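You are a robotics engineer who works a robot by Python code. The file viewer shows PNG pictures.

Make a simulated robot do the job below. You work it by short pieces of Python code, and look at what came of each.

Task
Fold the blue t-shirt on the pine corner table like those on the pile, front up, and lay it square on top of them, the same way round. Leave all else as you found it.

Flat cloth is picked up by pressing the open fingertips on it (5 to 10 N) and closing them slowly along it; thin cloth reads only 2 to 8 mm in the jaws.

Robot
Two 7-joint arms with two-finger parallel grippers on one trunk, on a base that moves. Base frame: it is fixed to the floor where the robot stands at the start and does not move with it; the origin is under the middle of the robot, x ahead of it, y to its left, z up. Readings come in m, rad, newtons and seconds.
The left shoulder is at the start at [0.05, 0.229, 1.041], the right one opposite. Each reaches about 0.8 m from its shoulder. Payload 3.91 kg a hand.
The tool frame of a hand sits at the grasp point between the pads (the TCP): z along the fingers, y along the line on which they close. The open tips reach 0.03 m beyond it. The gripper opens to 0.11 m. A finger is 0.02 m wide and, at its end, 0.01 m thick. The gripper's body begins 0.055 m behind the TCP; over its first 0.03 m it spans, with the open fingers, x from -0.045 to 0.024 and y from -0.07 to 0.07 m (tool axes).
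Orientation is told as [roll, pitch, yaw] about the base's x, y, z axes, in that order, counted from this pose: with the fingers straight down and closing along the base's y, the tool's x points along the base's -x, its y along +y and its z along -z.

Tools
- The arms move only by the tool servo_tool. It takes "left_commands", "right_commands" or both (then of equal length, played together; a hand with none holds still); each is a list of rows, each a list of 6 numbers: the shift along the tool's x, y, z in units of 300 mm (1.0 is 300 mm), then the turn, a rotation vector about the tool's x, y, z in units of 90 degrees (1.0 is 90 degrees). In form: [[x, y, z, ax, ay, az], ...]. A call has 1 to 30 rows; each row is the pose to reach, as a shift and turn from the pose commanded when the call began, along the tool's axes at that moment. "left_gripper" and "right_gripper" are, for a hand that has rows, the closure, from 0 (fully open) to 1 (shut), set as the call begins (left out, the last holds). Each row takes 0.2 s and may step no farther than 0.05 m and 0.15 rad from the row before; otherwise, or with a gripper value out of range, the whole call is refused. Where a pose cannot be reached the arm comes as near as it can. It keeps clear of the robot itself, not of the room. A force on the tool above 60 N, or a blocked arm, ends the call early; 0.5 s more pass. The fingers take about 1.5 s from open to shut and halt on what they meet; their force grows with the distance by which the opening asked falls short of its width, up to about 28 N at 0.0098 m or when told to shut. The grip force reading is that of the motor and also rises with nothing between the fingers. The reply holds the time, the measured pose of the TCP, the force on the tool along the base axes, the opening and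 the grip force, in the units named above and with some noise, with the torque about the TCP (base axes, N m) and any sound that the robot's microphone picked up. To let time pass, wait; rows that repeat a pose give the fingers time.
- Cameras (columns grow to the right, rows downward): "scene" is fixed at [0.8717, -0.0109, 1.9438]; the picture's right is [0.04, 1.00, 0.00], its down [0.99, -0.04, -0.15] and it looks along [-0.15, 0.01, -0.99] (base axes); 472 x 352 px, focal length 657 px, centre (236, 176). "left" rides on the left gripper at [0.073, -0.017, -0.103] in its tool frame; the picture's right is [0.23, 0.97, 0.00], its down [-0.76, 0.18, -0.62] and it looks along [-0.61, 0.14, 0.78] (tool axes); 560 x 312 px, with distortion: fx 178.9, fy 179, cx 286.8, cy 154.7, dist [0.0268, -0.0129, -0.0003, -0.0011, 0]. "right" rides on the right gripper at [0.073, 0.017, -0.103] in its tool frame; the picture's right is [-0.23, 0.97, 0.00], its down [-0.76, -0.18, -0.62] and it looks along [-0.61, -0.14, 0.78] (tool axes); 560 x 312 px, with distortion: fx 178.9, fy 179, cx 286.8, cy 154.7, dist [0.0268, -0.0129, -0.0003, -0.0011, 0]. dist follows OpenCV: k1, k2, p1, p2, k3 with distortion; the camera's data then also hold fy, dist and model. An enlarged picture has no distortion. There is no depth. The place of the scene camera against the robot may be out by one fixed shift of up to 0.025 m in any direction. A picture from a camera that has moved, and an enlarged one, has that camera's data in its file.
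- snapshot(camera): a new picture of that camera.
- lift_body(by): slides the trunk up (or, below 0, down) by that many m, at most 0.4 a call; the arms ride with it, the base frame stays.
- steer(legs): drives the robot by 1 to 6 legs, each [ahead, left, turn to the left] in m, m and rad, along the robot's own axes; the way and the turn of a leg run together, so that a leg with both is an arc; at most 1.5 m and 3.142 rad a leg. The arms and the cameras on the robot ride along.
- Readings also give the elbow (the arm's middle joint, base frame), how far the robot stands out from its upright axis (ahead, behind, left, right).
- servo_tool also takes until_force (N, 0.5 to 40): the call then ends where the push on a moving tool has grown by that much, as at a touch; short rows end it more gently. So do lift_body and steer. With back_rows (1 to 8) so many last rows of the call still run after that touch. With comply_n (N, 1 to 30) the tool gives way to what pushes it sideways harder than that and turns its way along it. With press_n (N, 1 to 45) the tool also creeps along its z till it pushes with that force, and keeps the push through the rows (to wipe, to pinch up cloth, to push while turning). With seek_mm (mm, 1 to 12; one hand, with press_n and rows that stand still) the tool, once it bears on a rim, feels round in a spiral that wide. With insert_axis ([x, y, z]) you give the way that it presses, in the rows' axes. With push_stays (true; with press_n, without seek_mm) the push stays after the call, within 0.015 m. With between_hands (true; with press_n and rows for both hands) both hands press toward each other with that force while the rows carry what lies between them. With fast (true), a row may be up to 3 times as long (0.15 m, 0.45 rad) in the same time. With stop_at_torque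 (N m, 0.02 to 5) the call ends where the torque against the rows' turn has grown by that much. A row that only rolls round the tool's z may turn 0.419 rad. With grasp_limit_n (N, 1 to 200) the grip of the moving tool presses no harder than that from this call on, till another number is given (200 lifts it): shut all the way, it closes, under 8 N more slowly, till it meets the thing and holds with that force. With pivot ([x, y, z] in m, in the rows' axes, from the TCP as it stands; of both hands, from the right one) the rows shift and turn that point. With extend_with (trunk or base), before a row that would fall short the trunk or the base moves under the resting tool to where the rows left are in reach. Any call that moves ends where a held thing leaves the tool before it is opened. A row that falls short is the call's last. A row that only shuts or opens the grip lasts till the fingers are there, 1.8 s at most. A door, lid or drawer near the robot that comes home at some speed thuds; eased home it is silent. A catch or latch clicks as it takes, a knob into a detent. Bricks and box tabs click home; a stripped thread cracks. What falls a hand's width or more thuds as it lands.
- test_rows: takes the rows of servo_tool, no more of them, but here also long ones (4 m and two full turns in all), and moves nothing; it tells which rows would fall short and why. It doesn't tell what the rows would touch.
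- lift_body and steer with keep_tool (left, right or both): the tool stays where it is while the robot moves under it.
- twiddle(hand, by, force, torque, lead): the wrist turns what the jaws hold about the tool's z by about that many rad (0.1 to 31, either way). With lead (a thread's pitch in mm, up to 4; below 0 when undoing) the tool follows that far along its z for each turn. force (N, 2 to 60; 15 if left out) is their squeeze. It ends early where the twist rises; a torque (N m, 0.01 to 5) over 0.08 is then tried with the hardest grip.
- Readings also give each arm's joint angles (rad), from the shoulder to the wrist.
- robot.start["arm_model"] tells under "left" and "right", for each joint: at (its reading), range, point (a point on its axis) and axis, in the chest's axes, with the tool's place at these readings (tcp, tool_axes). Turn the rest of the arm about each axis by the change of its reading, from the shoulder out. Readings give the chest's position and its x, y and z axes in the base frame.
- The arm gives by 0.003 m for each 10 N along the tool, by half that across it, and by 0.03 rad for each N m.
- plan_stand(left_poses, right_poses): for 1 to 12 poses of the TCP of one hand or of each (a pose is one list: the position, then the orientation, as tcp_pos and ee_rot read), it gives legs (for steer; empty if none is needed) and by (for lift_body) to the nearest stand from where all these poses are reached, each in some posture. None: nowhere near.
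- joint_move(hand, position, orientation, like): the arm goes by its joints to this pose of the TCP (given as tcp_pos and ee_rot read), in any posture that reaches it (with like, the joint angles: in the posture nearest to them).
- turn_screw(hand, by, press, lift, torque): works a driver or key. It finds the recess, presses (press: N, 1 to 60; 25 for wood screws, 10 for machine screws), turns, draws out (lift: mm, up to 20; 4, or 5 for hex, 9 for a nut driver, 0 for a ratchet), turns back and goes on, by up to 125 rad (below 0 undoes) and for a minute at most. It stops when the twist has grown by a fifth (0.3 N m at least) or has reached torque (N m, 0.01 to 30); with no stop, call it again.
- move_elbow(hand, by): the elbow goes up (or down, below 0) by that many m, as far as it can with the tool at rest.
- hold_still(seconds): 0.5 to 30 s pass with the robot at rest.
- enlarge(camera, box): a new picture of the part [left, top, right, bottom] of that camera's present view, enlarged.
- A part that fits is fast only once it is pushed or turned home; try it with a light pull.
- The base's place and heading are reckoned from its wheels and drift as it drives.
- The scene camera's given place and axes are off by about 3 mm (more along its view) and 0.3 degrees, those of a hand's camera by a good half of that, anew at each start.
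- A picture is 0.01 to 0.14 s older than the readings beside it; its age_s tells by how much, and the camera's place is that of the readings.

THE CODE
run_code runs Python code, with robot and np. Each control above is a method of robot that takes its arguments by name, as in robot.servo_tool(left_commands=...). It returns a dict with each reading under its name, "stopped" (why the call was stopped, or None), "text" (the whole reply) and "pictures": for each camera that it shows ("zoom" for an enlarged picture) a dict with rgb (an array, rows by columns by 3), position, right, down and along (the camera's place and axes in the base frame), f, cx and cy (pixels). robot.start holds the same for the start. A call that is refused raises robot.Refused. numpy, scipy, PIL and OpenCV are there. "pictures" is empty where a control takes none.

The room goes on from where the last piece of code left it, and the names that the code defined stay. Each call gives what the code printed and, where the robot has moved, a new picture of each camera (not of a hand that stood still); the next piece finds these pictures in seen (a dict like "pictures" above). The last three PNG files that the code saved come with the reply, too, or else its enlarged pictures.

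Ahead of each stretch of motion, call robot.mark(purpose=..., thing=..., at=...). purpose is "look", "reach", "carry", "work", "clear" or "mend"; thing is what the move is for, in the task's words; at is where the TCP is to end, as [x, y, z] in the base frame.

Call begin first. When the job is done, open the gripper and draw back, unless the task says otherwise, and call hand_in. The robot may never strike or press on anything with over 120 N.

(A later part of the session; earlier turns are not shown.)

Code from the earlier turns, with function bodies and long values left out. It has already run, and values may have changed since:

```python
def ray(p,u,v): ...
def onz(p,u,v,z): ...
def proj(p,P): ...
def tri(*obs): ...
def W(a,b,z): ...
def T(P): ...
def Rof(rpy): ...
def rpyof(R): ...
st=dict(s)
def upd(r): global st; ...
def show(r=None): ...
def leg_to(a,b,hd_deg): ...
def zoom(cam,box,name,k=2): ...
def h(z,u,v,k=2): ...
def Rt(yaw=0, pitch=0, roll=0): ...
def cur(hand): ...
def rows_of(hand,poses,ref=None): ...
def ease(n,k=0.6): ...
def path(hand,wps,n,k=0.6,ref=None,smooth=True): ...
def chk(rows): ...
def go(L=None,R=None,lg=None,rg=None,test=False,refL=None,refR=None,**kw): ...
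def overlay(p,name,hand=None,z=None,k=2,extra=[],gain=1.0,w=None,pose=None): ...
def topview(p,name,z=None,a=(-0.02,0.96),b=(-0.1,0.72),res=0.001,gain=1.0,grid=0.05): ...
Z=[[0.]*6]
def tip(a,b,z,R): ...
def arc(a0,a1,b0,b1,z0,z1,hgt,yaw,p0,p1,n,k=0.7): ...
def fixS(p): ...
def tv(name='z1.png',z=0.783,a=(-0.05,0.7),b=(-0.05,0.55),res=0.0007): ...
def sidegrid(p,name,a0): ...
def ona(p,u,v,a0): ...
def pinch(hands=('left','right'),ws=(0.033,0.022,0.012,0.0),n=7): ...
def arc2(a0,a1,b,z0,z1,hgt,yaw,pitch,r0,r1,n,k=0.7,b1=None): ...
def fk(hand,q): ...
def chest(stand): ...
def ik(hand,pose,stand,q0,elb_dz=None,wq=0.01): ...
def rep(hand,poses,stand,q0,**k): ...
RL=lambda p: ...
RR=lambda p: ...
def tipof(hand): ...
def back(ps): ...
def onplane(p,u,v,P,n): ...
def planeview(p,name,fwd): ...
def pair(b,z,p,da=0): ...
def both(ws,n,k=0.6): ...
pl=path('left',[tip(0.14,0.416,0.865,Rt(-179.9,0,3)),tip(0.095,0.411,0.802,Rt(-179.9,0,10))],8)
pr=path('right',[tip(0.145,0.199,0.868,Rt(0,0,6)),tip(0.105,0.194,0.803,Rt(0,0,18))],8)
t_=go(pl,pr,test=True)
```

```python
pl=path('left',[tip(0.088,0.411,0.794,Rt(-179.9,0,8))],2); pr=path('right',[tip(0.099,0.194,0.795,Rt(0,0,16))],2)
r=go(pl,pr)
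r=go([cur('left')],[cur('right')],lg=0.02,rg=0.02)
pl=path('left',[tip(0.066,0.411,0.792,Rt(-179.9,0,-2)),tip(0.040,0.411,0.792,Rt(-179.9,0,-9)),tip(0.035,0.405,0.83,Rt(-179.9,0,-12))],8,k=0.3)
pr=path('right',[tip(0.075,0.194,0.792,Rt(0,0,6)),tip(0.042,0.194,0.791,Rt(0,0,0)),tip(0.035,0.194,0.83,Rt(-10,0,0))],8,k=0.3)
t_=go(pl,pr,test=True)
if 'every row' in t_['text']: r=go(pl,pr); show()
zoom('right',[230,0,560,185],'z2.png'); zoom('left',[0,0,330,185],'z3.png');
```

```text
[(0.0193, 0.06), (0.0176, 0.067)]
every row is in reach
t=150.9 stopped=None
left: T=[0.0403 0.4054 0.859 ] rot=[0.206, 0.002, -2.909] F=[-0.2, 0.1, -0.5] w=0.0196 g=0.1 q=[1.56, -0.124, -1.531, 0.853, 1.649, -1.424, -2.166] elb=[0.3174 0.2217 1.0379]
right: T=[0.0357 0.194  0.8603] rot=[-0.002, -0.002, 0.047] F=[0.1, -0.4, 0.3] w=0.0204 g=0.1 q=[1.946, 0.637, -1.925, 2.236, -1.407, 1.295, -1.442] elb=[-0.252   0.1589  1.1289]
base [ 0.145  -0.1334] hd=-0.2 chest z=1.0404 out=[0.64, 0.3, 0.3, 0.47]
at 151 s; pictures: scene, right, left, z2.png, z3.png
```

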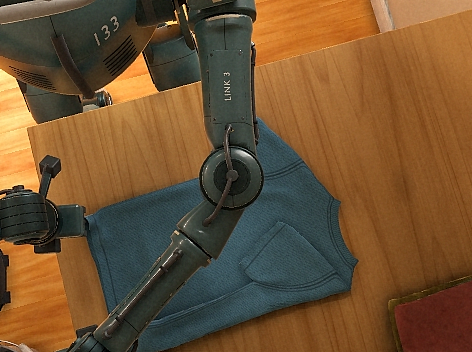

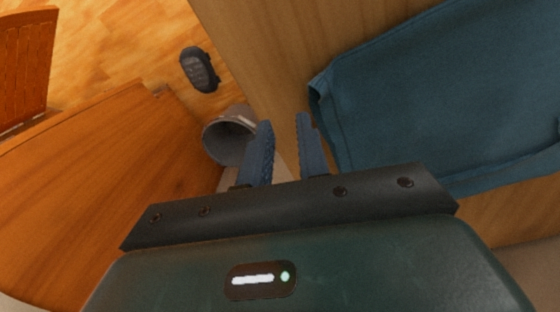

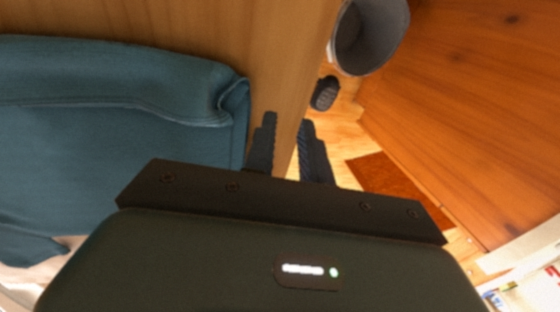

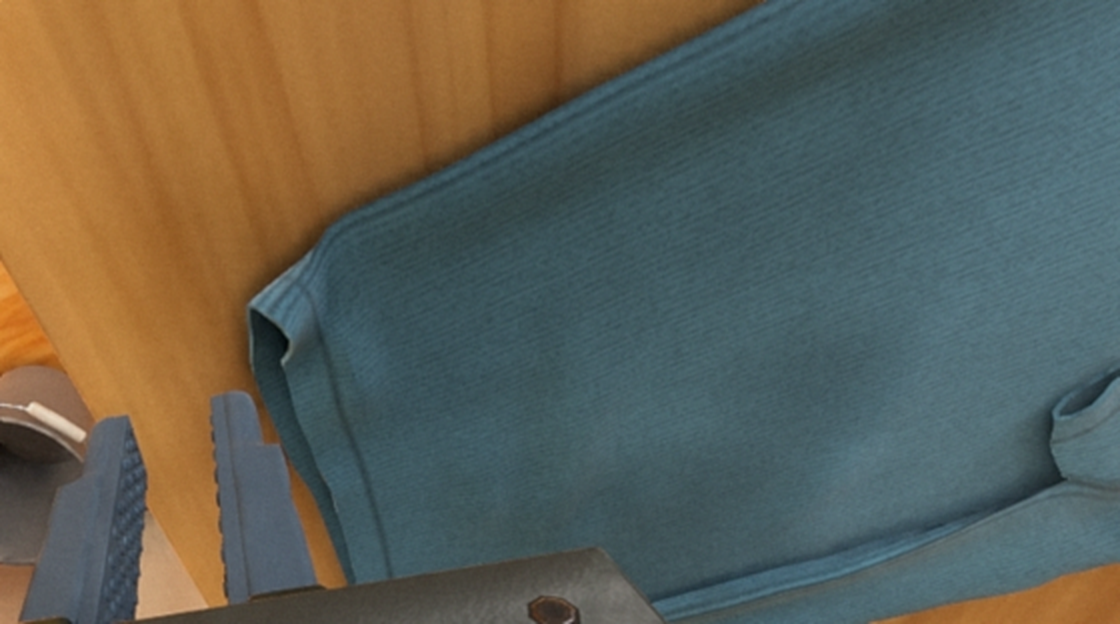

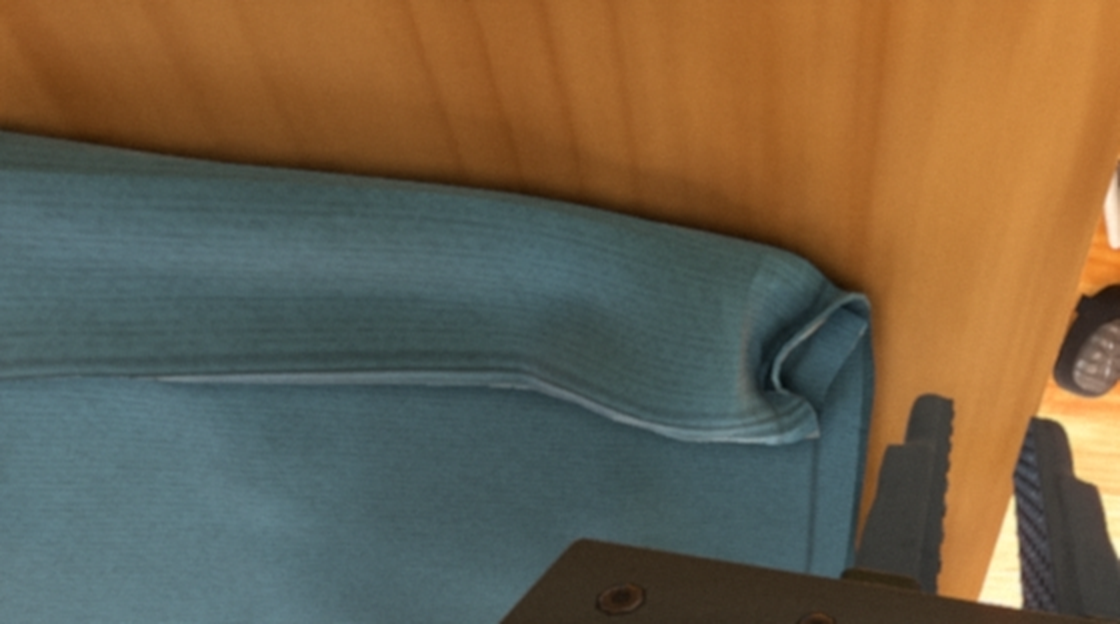

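```python
robot.mark(purpose='reach',thing='near sleeve and hem corner of the blue t-shirt',at=list(W(0.395,0.106,0.811)))
r=upd(robot.steer(legs=[[-0.03,0.135,0]])); show()
pl=path('left',[(W(0.30,0.25,0.875),Rt(-135,0,-4)),(W(0.395,0.106,0.832),Rt(-90))],14,k=0.4)
pr=path('right',[(W(0.115,0.18,0.862),Rt(-50)),(W(0.082,0.194,0.838),Rt(-90))],14,k=0.4)
t_=go(pl,pr,test=True)
if 'every row' in t_['text']:
    r=go(pl,pr,lg=0.032,rg=0.032); show()
    zr=robot.enlarge(camera='right',box=[180,40,400,170])['pictures']['zoom']; overlay(zr,'z2.png','right',z=0.778)
    zl=robot.enlarge(camera='left',box=[180,40,400,170])['pictures']['zoom']; overlay(zl,'z3.png','left',z=0.776)
    tv(z=0.778)
```

```text
t=152.8 stopped=None
left: T=[0.1762 0.3748 0.8589] rot=[0.213, -0.002, -2.911] F=[-0.2, 0.0, -0.4] w=0.0196 g=0.0 q=[1.559, -0.119, -1.525, 0.859, 1.651, -1.422, -2.168] elb=[0.4542 0.1909 1.037 ]
right: T=[0.1705 0.1632 0.8598] rot=[-0.003, -0.002, 0.049] F=[0.0, -0.4, -0.1] w=0.0204 g=0.0 q=[1.946, 0.637, -1.925, 2.236, -1.407, 1.295, -1.442] elb=[-0.1166  0.1279  1.129 ]
base [ 0.2842 -0.163 ] hd=-0.3 chest z=1.0404 out=[0.64, 0.3, 0.3, 0.47]
[(0.0301, 0.138), (0.0092, 0.122)]
every row is in reach
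t=156.1 stopped=None
left: T=[0.3957 0.1055 0.8322] rot=[0.0, -0.002, -1.342] F=[0.1, 0.0, -0.3] w=0.0314 g=0.0 q=[1.614, 0.695, -1.689, 2.433, 1.524, -1.485, 0.173] elb=[0.6935 0.1369 1.0489]
right: T=[0.0822 0.1937 0.8382] rot=[0.002, 0.004, -1.34] F=[0.0, -0.6, -0.4] w=0.0322 g=0.0 q=[1.977, 0.913, -2.08, 2.204, -1.475, 1.279, -0.36] elb=[-0.1809  0.0739  1.112 ]
base [ 0.2846 -0.1631] hd=-0.3 chest z=1.0399 out=[0.42, 0.3, 0.47, 0.53]
at 156 s; pictures: scene, right, left, z2.png, z3.png, z1.png
```

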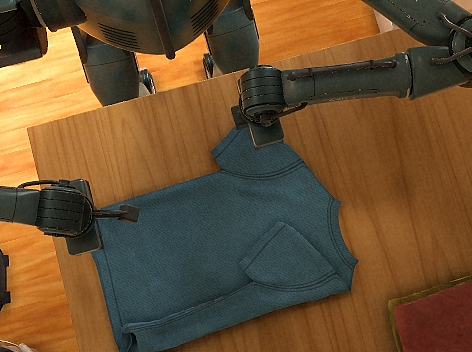

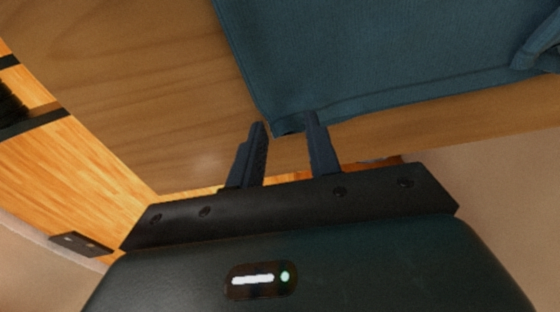

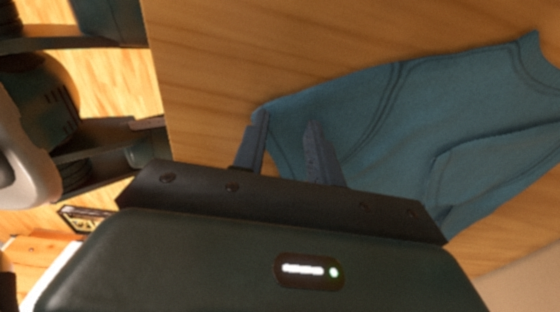

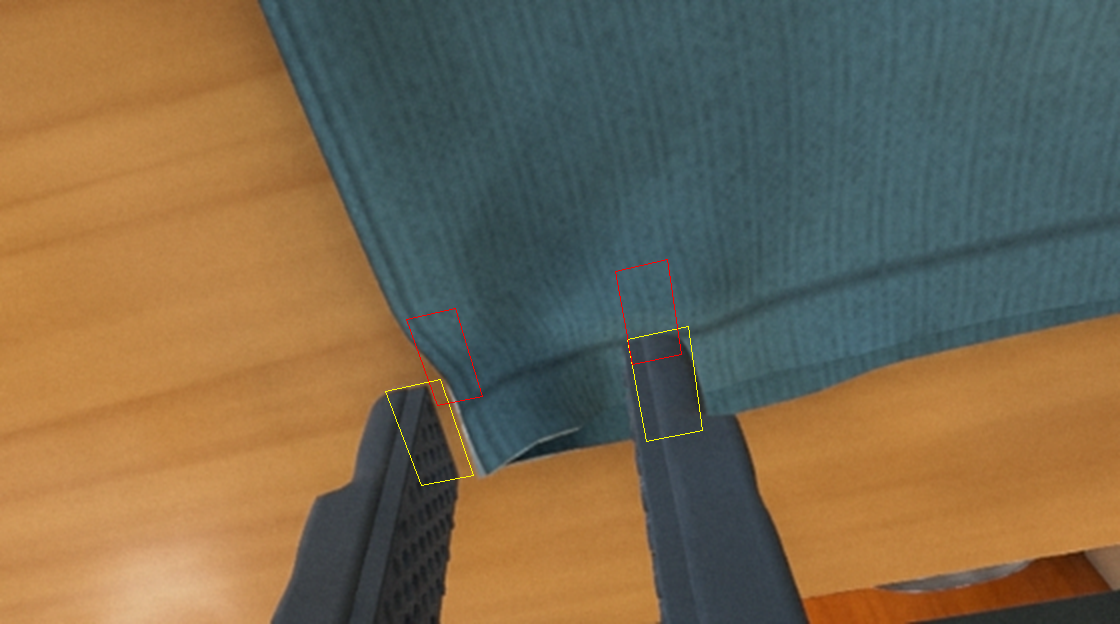

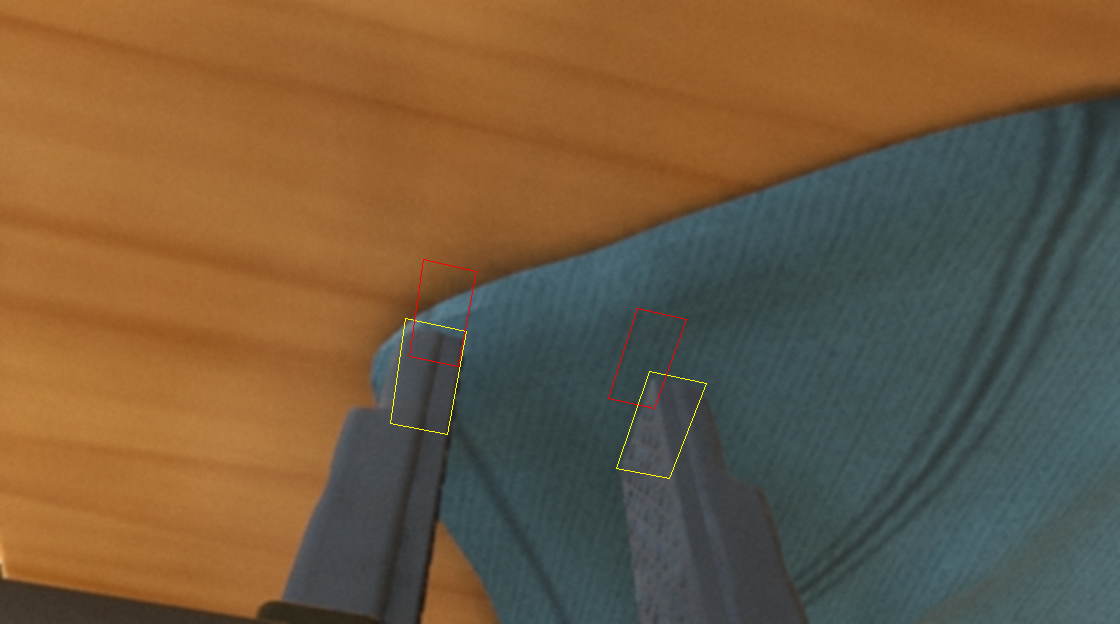

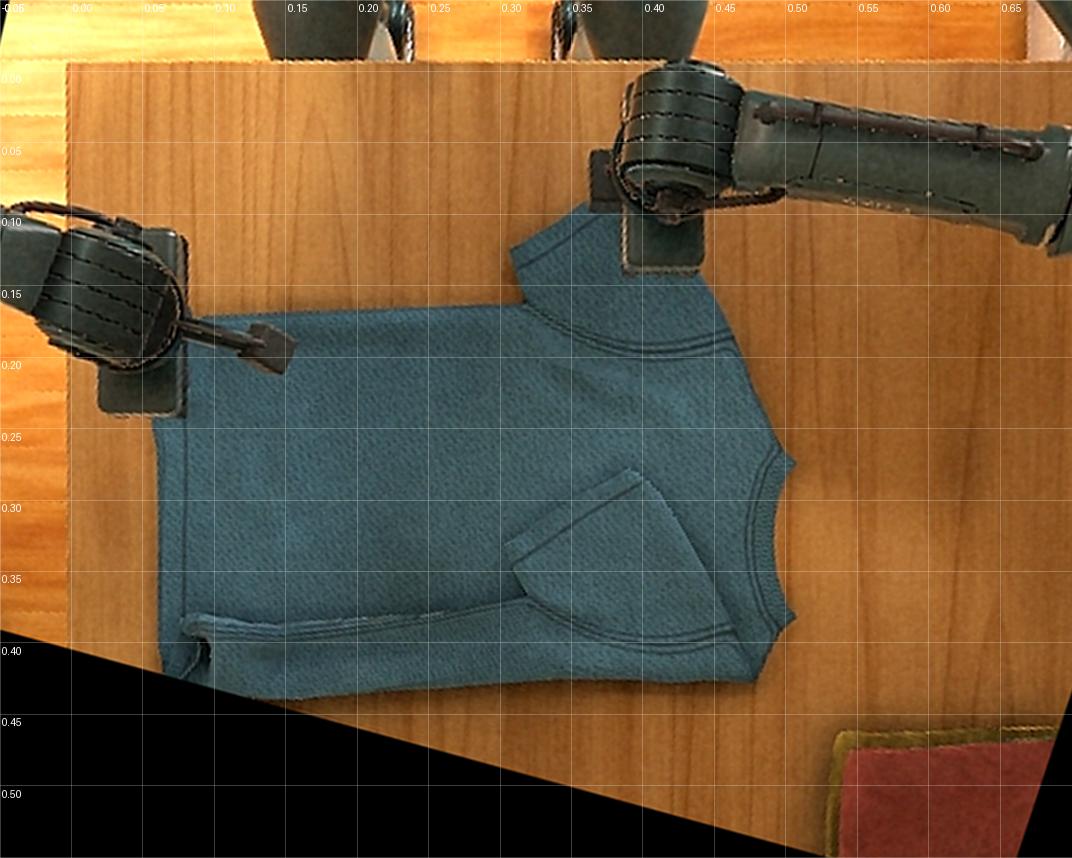

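```python
pl=path('left',[(W(0.390,0.104,0.822),Rt(-90)),(W(0.390,0.104,0.806),Rt(-90))],6,k=0)
pr=path('right',[(W(0.082,0.195,0.826),Rt(-90)),(W(0.082,0.195,0.810),Rt(-90))],6,k=0)
r=go(pl,pr,until_force=3)
r=upd(robot.servo_tool(left_commands=Z*3,right_commands=Z*3,press_n=7)); show()
robot.mark(purpose='work',thing='fold the near side of the blue t-shirt',at=list(W(0.39,0.36,0.835)))
pinch(ws=(0.022,0.012,0.0))
tv('z2.png',z=0.778)
if min(st['left_grip_width'],st['right_grip_width'])>0.0025:
    pl=arc(0.390,0.392,0.104,0.350,0.782,0.808,0.095,-90,0,-26,20)
    pr=arc(0.082,0.084,0.195,0.284,0.787,0.801,0.036,-90,0,-32,20)
    t_=go(pl,pr,test=True)
    if 'every row' in t_['text']: r=go(pl,pr); show()
    tv()
```

```text
t=158.7 stopped=None
left: T=[0.3897 0.1044 0.8111] rot=[0.0, -0.002, -1.344] F=[0.5, 1.3, 9.1] w=0.0314 g=0.0 q=[1.564, 0.663, -1.731, 2.416, 1.443, -1.464, 0.192] elb=[0.686  0.1423 1.0349]
right: T=[0.0821 0.1953 0.8145] rot=[0.002, -0.004, -1.34] F=[-0.3, 0.8, 6.0] w=0.0322 g=0.0 q=[1.918, 0.895, -2.101, 2.192, -1.543, 1.243, -0.342] elb=[-0.1777  0.0819  1.101 ]
base [ 0.2846 -0.1631] hd=-0.3 chest z=1.0401 out=[0.42, 0.3, 0.47, 0.53]
0.022 159.3 None [(0.0218, 1.4, [-0.8, 0.0, 5.7], 0.8114), (0.0226, 1.1, [1.0, 0.3, 7.6], 0.8143)]
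0.012 160.1 None [(0.0122, 1.4, [0.2, -0.7, 5.2], 0.8114), (0.0111, 2.1, [-0.2, -0.7, 7.1], 0.8143)]
0.0 165.3 None [(0.0022, 27.9, [0.0, 1.1, 7.4], 0.8113), (0.0037, 10.0, [-0.4, -0.9, 7.1], 0.8146)]
at 165 s; pictures: scene, right, left, z2.png
```

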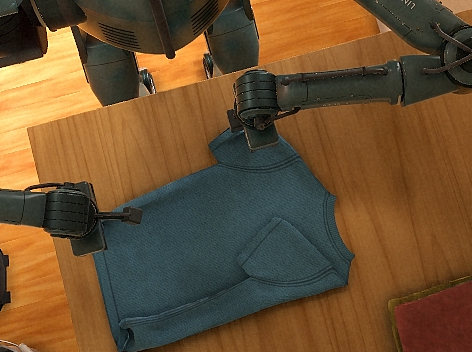

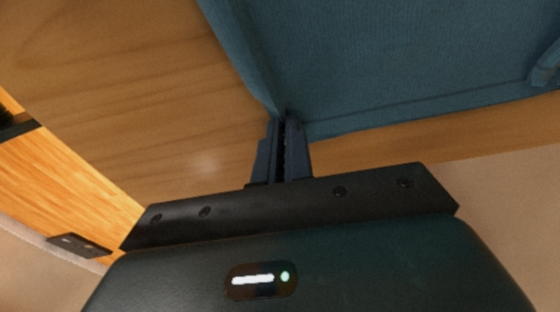

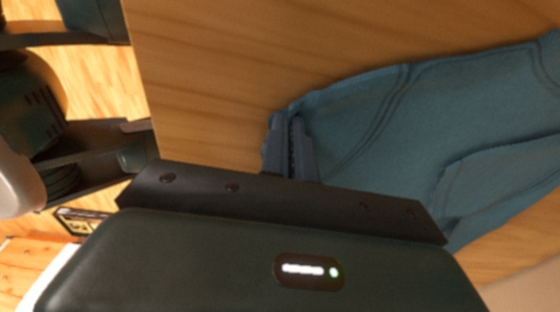

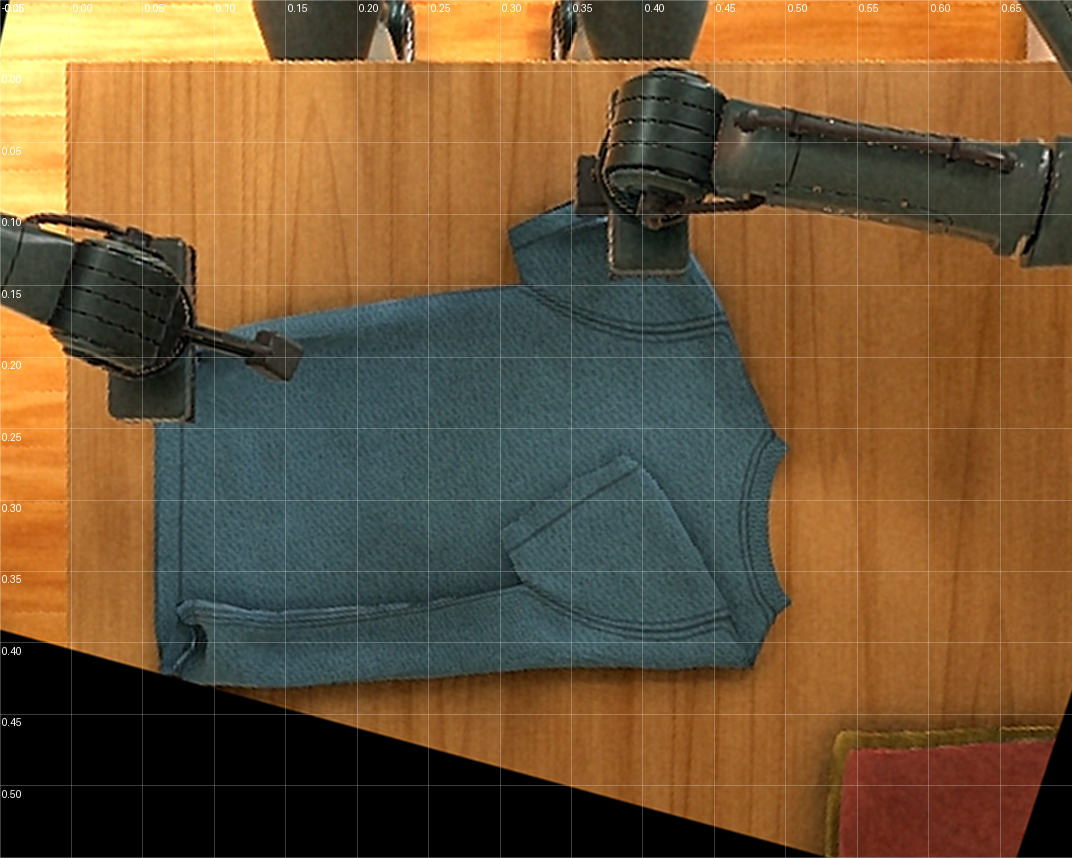

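```python
pl=arc(0.390,0.394,0.104,0.354,0.782,0.808,0.097,-90,0,-25,20)
pr=arc(0.082,0.085,0.195,0.292,0.787,0.801,0.038,-90,0,-32,20)
t_=go(pl,pr,test=True)
if 'every row' in t_['text']: r=go(pl,pr); show()
tv(); zoom('right',[130,0,430,170],'z2.png'); zoom('left',[130,0,430,175],'z3.png');
```

```text
[(0.0285, 0.033), (0.0119, 0.043)]
every row is in reach
t=169.8 stopped=None
left: T=[0.3935 0.3668 0.8326] rot=[-0.44, 0.0, -1.344] F=[-0.6, 0.0, -0.2] w=0.0022 g=27.5 q=[1.532, 0.197, -1.634, 0.819, 1.852, -1.848, -0.922] elb=[0.552  0.1931 1.0272]
right: T=[0.0844 0.3085 0.8227] rot=[-0.564, 0.002, -1.346] F=[-0.3, -0.9, -0.1] w=0.0033 g=9.1 q=[1.696, 0.471, -2.009, 1.175, -0.981, 1.728, -0.956] elb=[-0.0722  0.1671  1.0679]
base [ 0.2846 -0.1631] hd=-0.3 chest z=1.0404 out=[0.67, 0.3, 0.34, 0.43]
at 170 s; pictures: scene, right, left, z1.png, z2.png, z3.png
```

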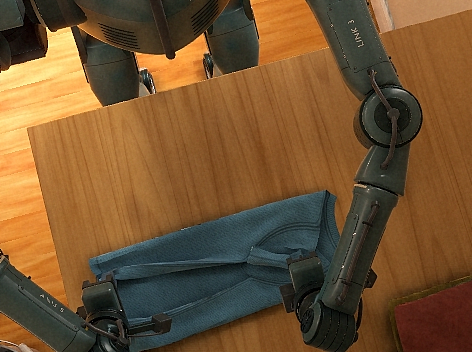

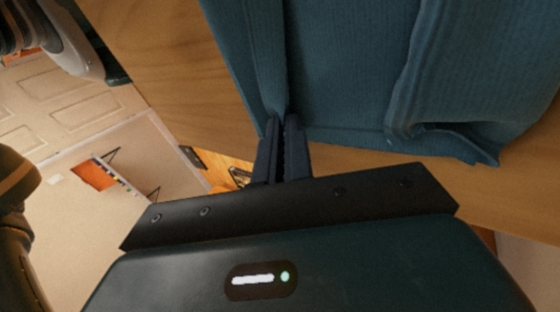

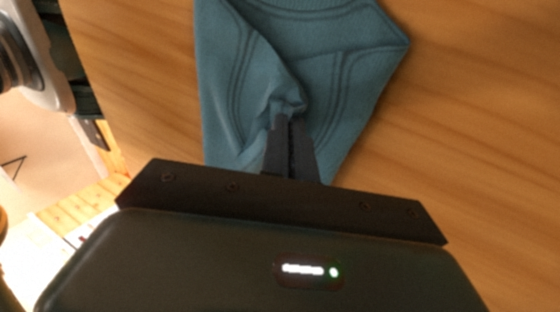

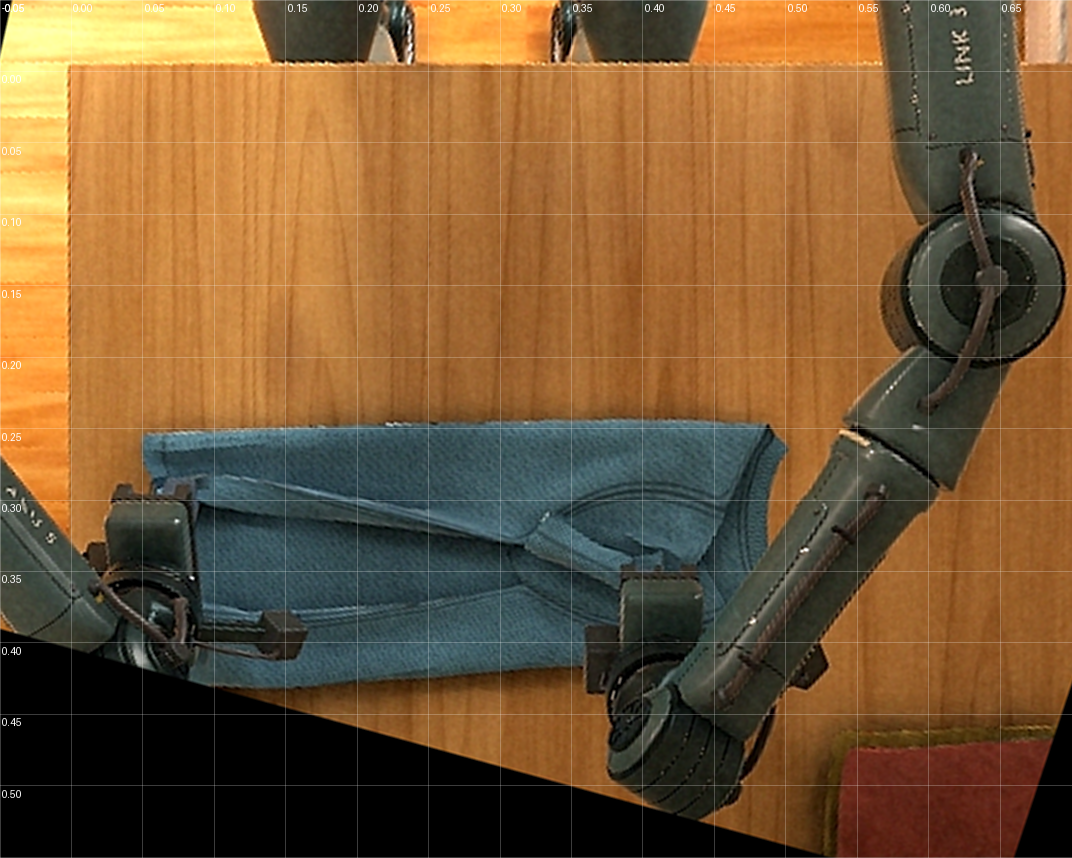

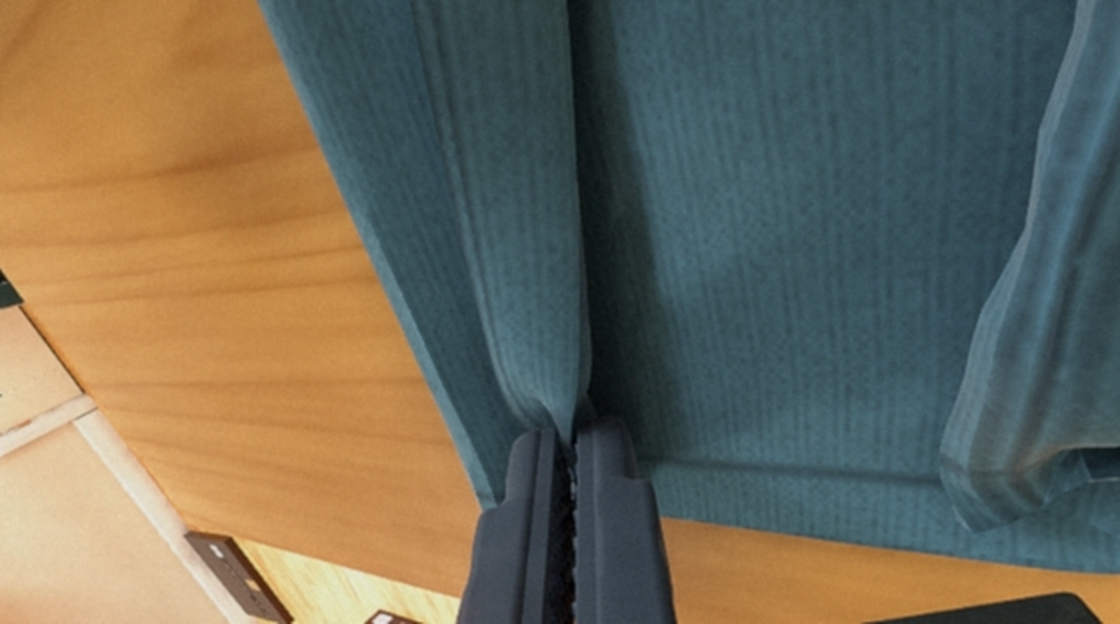

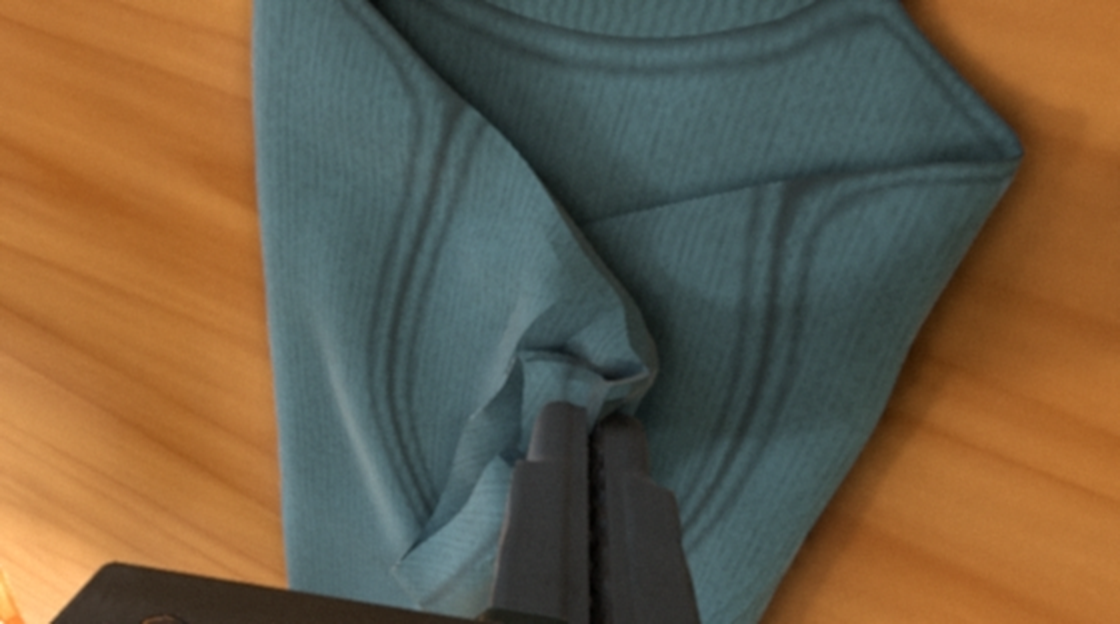

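```python
r=go(path('left',[tip(0.396,0.378,0.808,Rt(-90,-20))],4),path('right',[tip(0.085,0.291,0.799,Rt(-90,-28))],4))
robot.mark(purpose='clear',thing='near side of the blue t-shirt',at=list(W(0.396,0.42,0.87)))
r=go([cur('left')],[cur('right')],lg=0.02,rg=0.02)
pl=path('left',[tip(0.396,0.398,0.805,Rt(-90,-10)),tip(0.396,0.422,0.806,Rt(-90,-3)),tip(0.396,0.428,0.845,Rt(-90,0))],8,k=0.3)
pr=path('right',[tip(0.085,0.312,0.798,Rt(-90,-14)),tip(0.085,0.342,0.798,Rt(-90,-4)),tip(0.085,0.347,0.84,Rt(-90,0))],8,k=0.3)
t_=go(pl,pr,test=True)
if 'every row' in t_['text']: r=go(pl,pr); show()
tv(); zoom('right',[130,0,430,170],'z2.png'); zoom('left',[100,0,400,175],'z3.png');
```

```text
[(0.0191, 0.06), (0.0247, 0.079)]
every row is in reach
t=174.0 stopped=None
left: T=[0.3962 0.4274 0.8749] rot=[0.004, 0.004, -1.342] F=[-0.4, 0.4, -0.7] w=0.02 g=0.1 q=[1.655, 0.283, -1.651, 1.004, 1.665, -1.567, -0.852] elb=[0.578  0.1878 1.0639]
right: T=[0.0846 0.3462 0.87  ] rot=[0.004, 0.005, -1.339] F=[0.0, -0.6, -0.2] w=0.0204 g=0.1 q=[1.909, 0.642, -2.005, 1.555, -1.292, 1.351, -0.754] elb=[-0.118   0.1308  1.1178]
base [ 0.2846 -0.1631] hd=-0.3 chest z=1.0401 out=[0.65, 0.3, 0.36, 0.47]
at 174 s; pictures: scene, right, left, z1.png, z2.png, z3.png
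```

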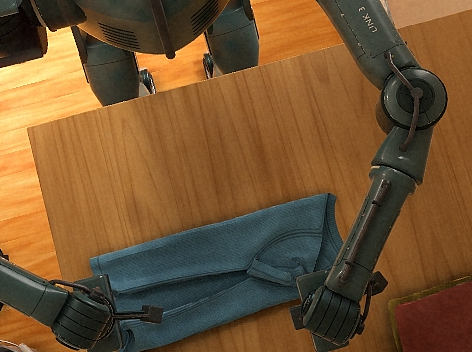

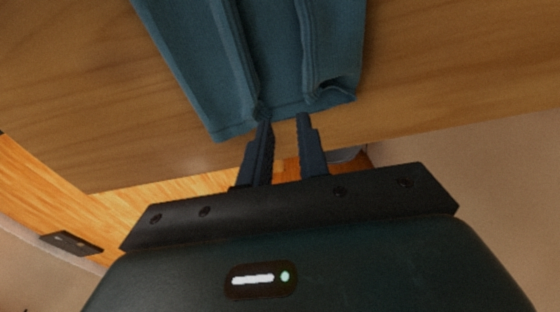

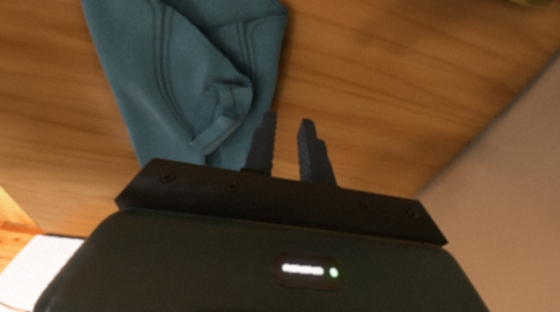

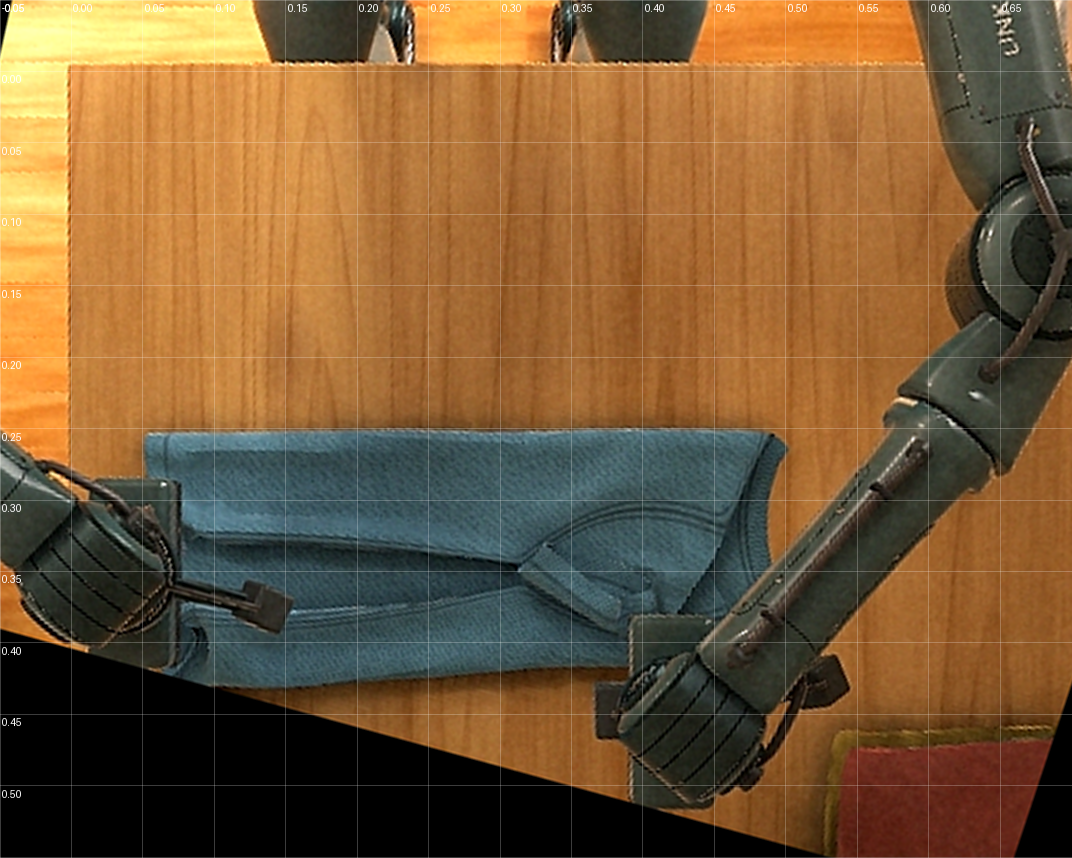

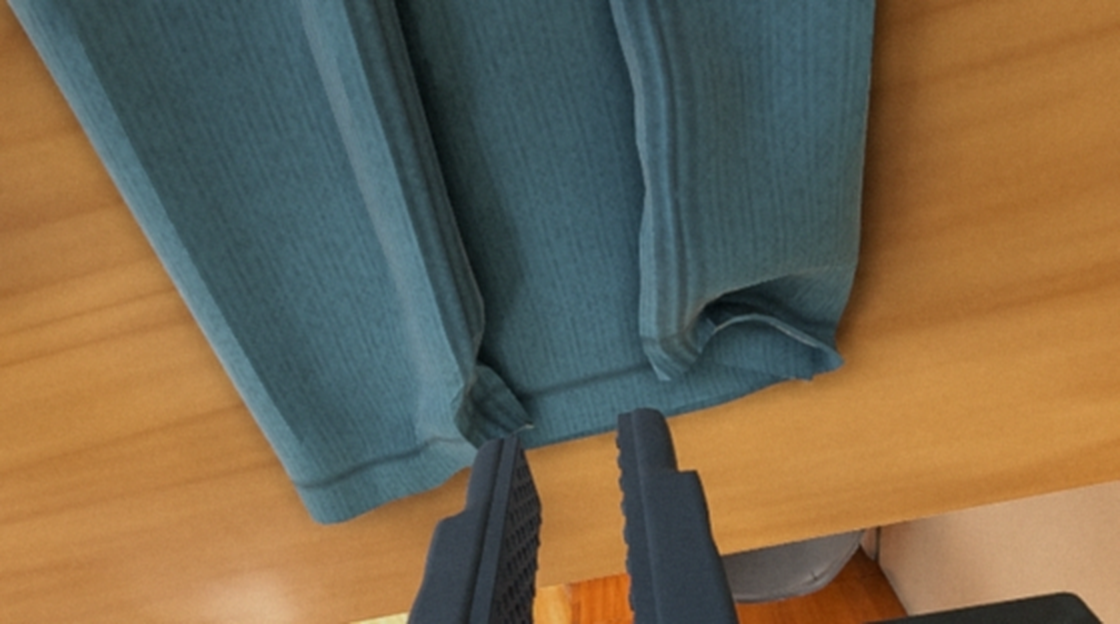

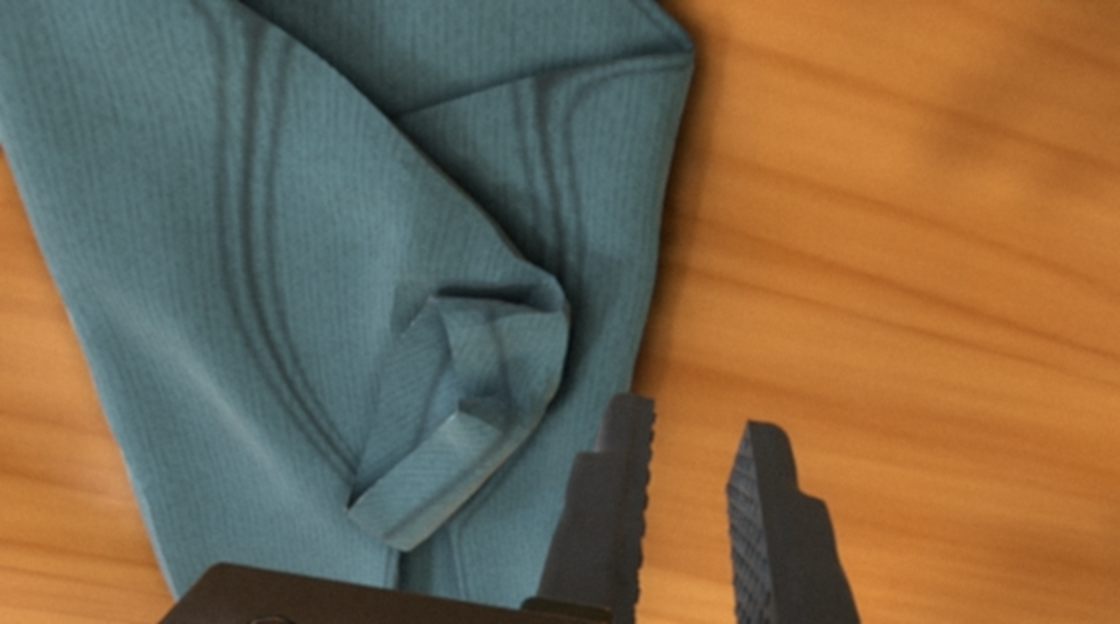

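```python
robot.mark(purpose='mend',thing='ease out the near crease of the blue t-shirt',at=list(W(0.41,0.28,0.82)))
pl=path('left',[tip(0.405,0.35,0.835,Rt(-90)),tip(0.41,0.312,0.812,Rt(-90)),tip(0.41,0.305,0.790,Rt(-90)),tip(0.41,0.279,0.789,Rt(-90))],12,k=0.5)
r=go(pl,None); show()
tv(); zoom('left',[130,0,430,175],'z3.png');
```

```text
t=176.7 stopped=None
left: T=[0.4101 0.2783 0.8195] rot=[-0.005, -0.002, -1.342] F=[-0.2, 0.3, -0.2] w=0.02 g=0.1 q=[1.59, 0.634, -1.691, 1.812, 1.564, -1.463, -0.391] elb=[0.6788 0.1477 1.0421]
right: T=[0.0845 0.3462 0.8698] rot=[0.004, 0.005, -1.34] F=[0.2, -0.3, -0.4] w=0.0204 g=0.0 q=[1.909, 0.642, -2.004, 1.553, -1.29, 1.353, -0.754] elb=[-0.118   0.1308  1.1178]
base [ 0.2846 -0.1631] hd=-0.3 chest z=1.0399 out=[0.57, 0.3, 0.46, 0.47]
at 177 s; pictures: scene, left, z1.png, z3.png
```

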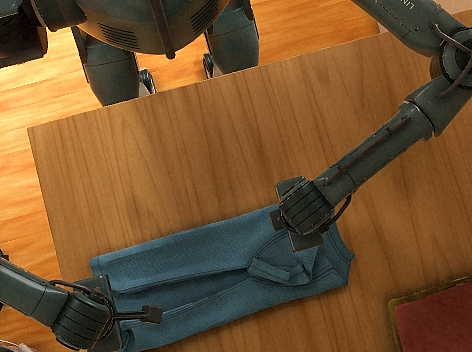

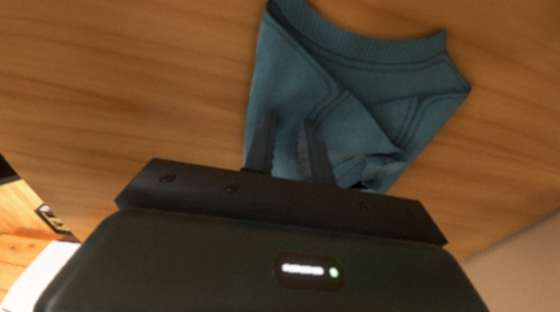

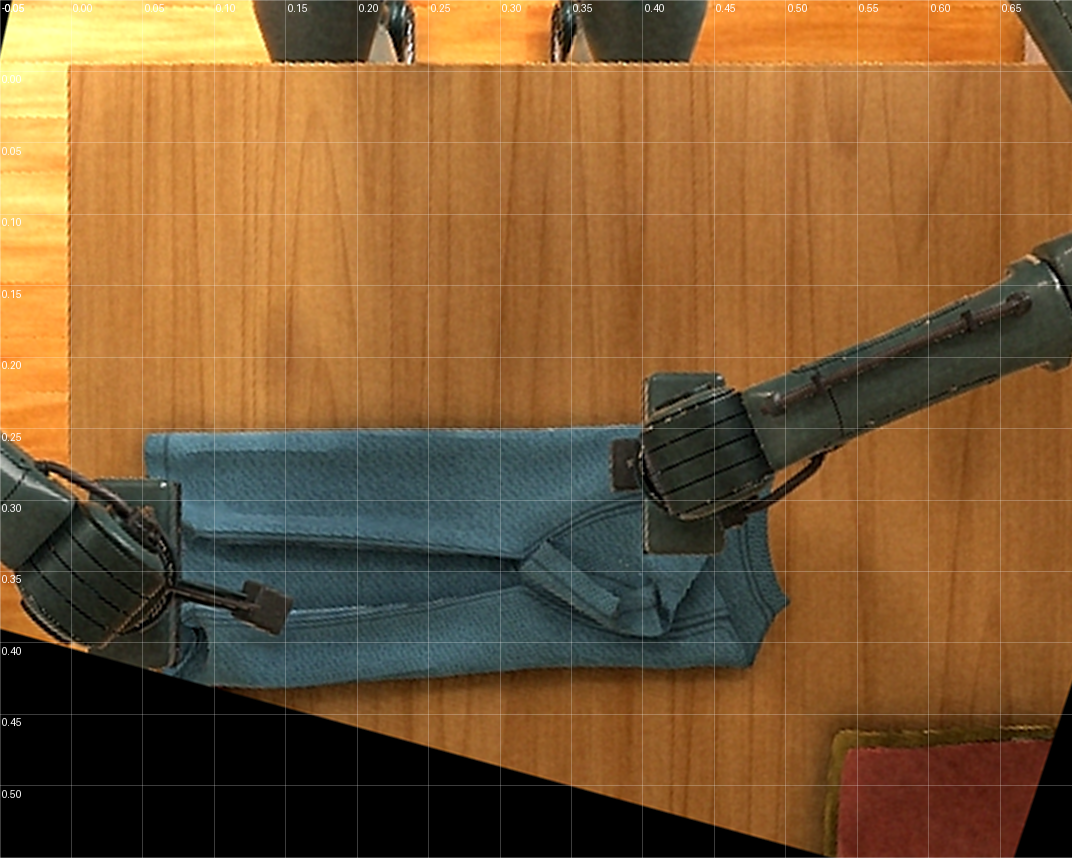

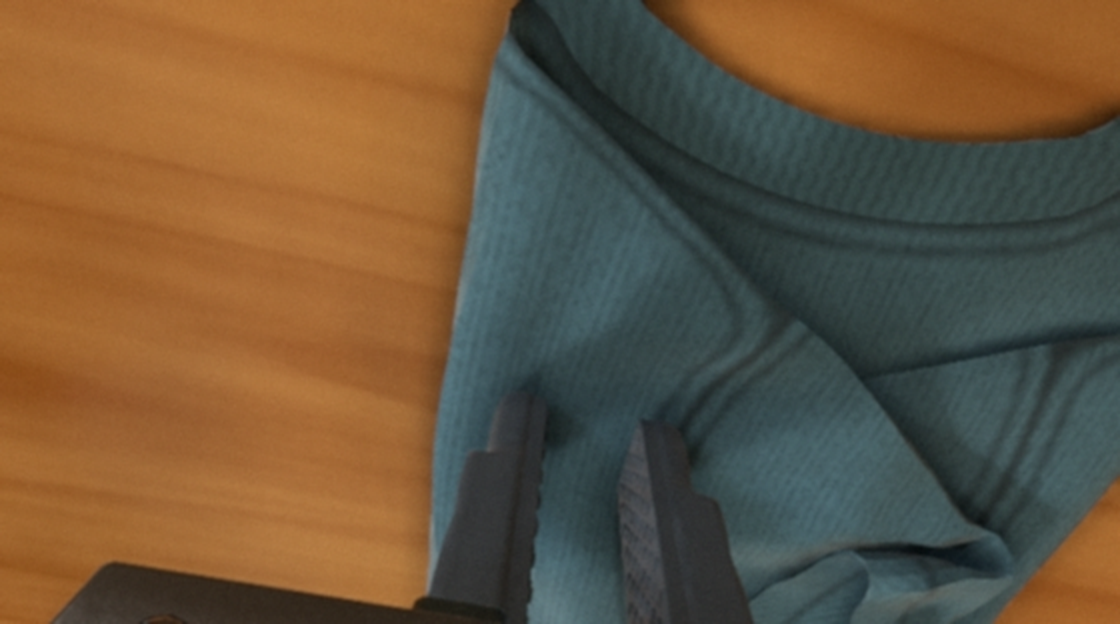

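```python
pl=path('left',[tip(0.41,0.258,0.7885,Rt(-90))],4,k=0.5)
r=go(pl,None); show()
Zl=zoom('left',[130,0,430,175],'z3.png'); topview(Zl,'z2.png',z=0.783,a=(0.33,0.55),b=(0.18,0.45),res=0.0004,gain=1.2,grid=0.01); tv();
```

```text
t=178.0 stopped=None
left: T=[0.4104 0.2589 0.8185] rot=[0.001, -0.004, -1.342] F=[-0.3, 0.3, -0.3] w=0.02 g=0.1 q=[1.587, 0.661, -1.707, 1.897, 1.541, -1.443, -0.332] elb=[0.6859 0.1432 1.0462]
right: T=[0.0847 0.3463 0.8695] rot=[0.002, 0.005, -1.34] F=[0.0, -0.7, 0.0] w=0.0204 g=0.0 q=[1.901, 0.641, -2.007, 1.553, -1.297, 1.344, -0.752] elb=[-0.1183  0.1316  1.1209]
base [ 0.2846 -0.1631] hd=-0.3 chest z=1.0447 out=[0.57, 0.3, 0.47, 0.47]
at 178 s; pictures: scene, left, z3.png, z2.png, z1.png
```

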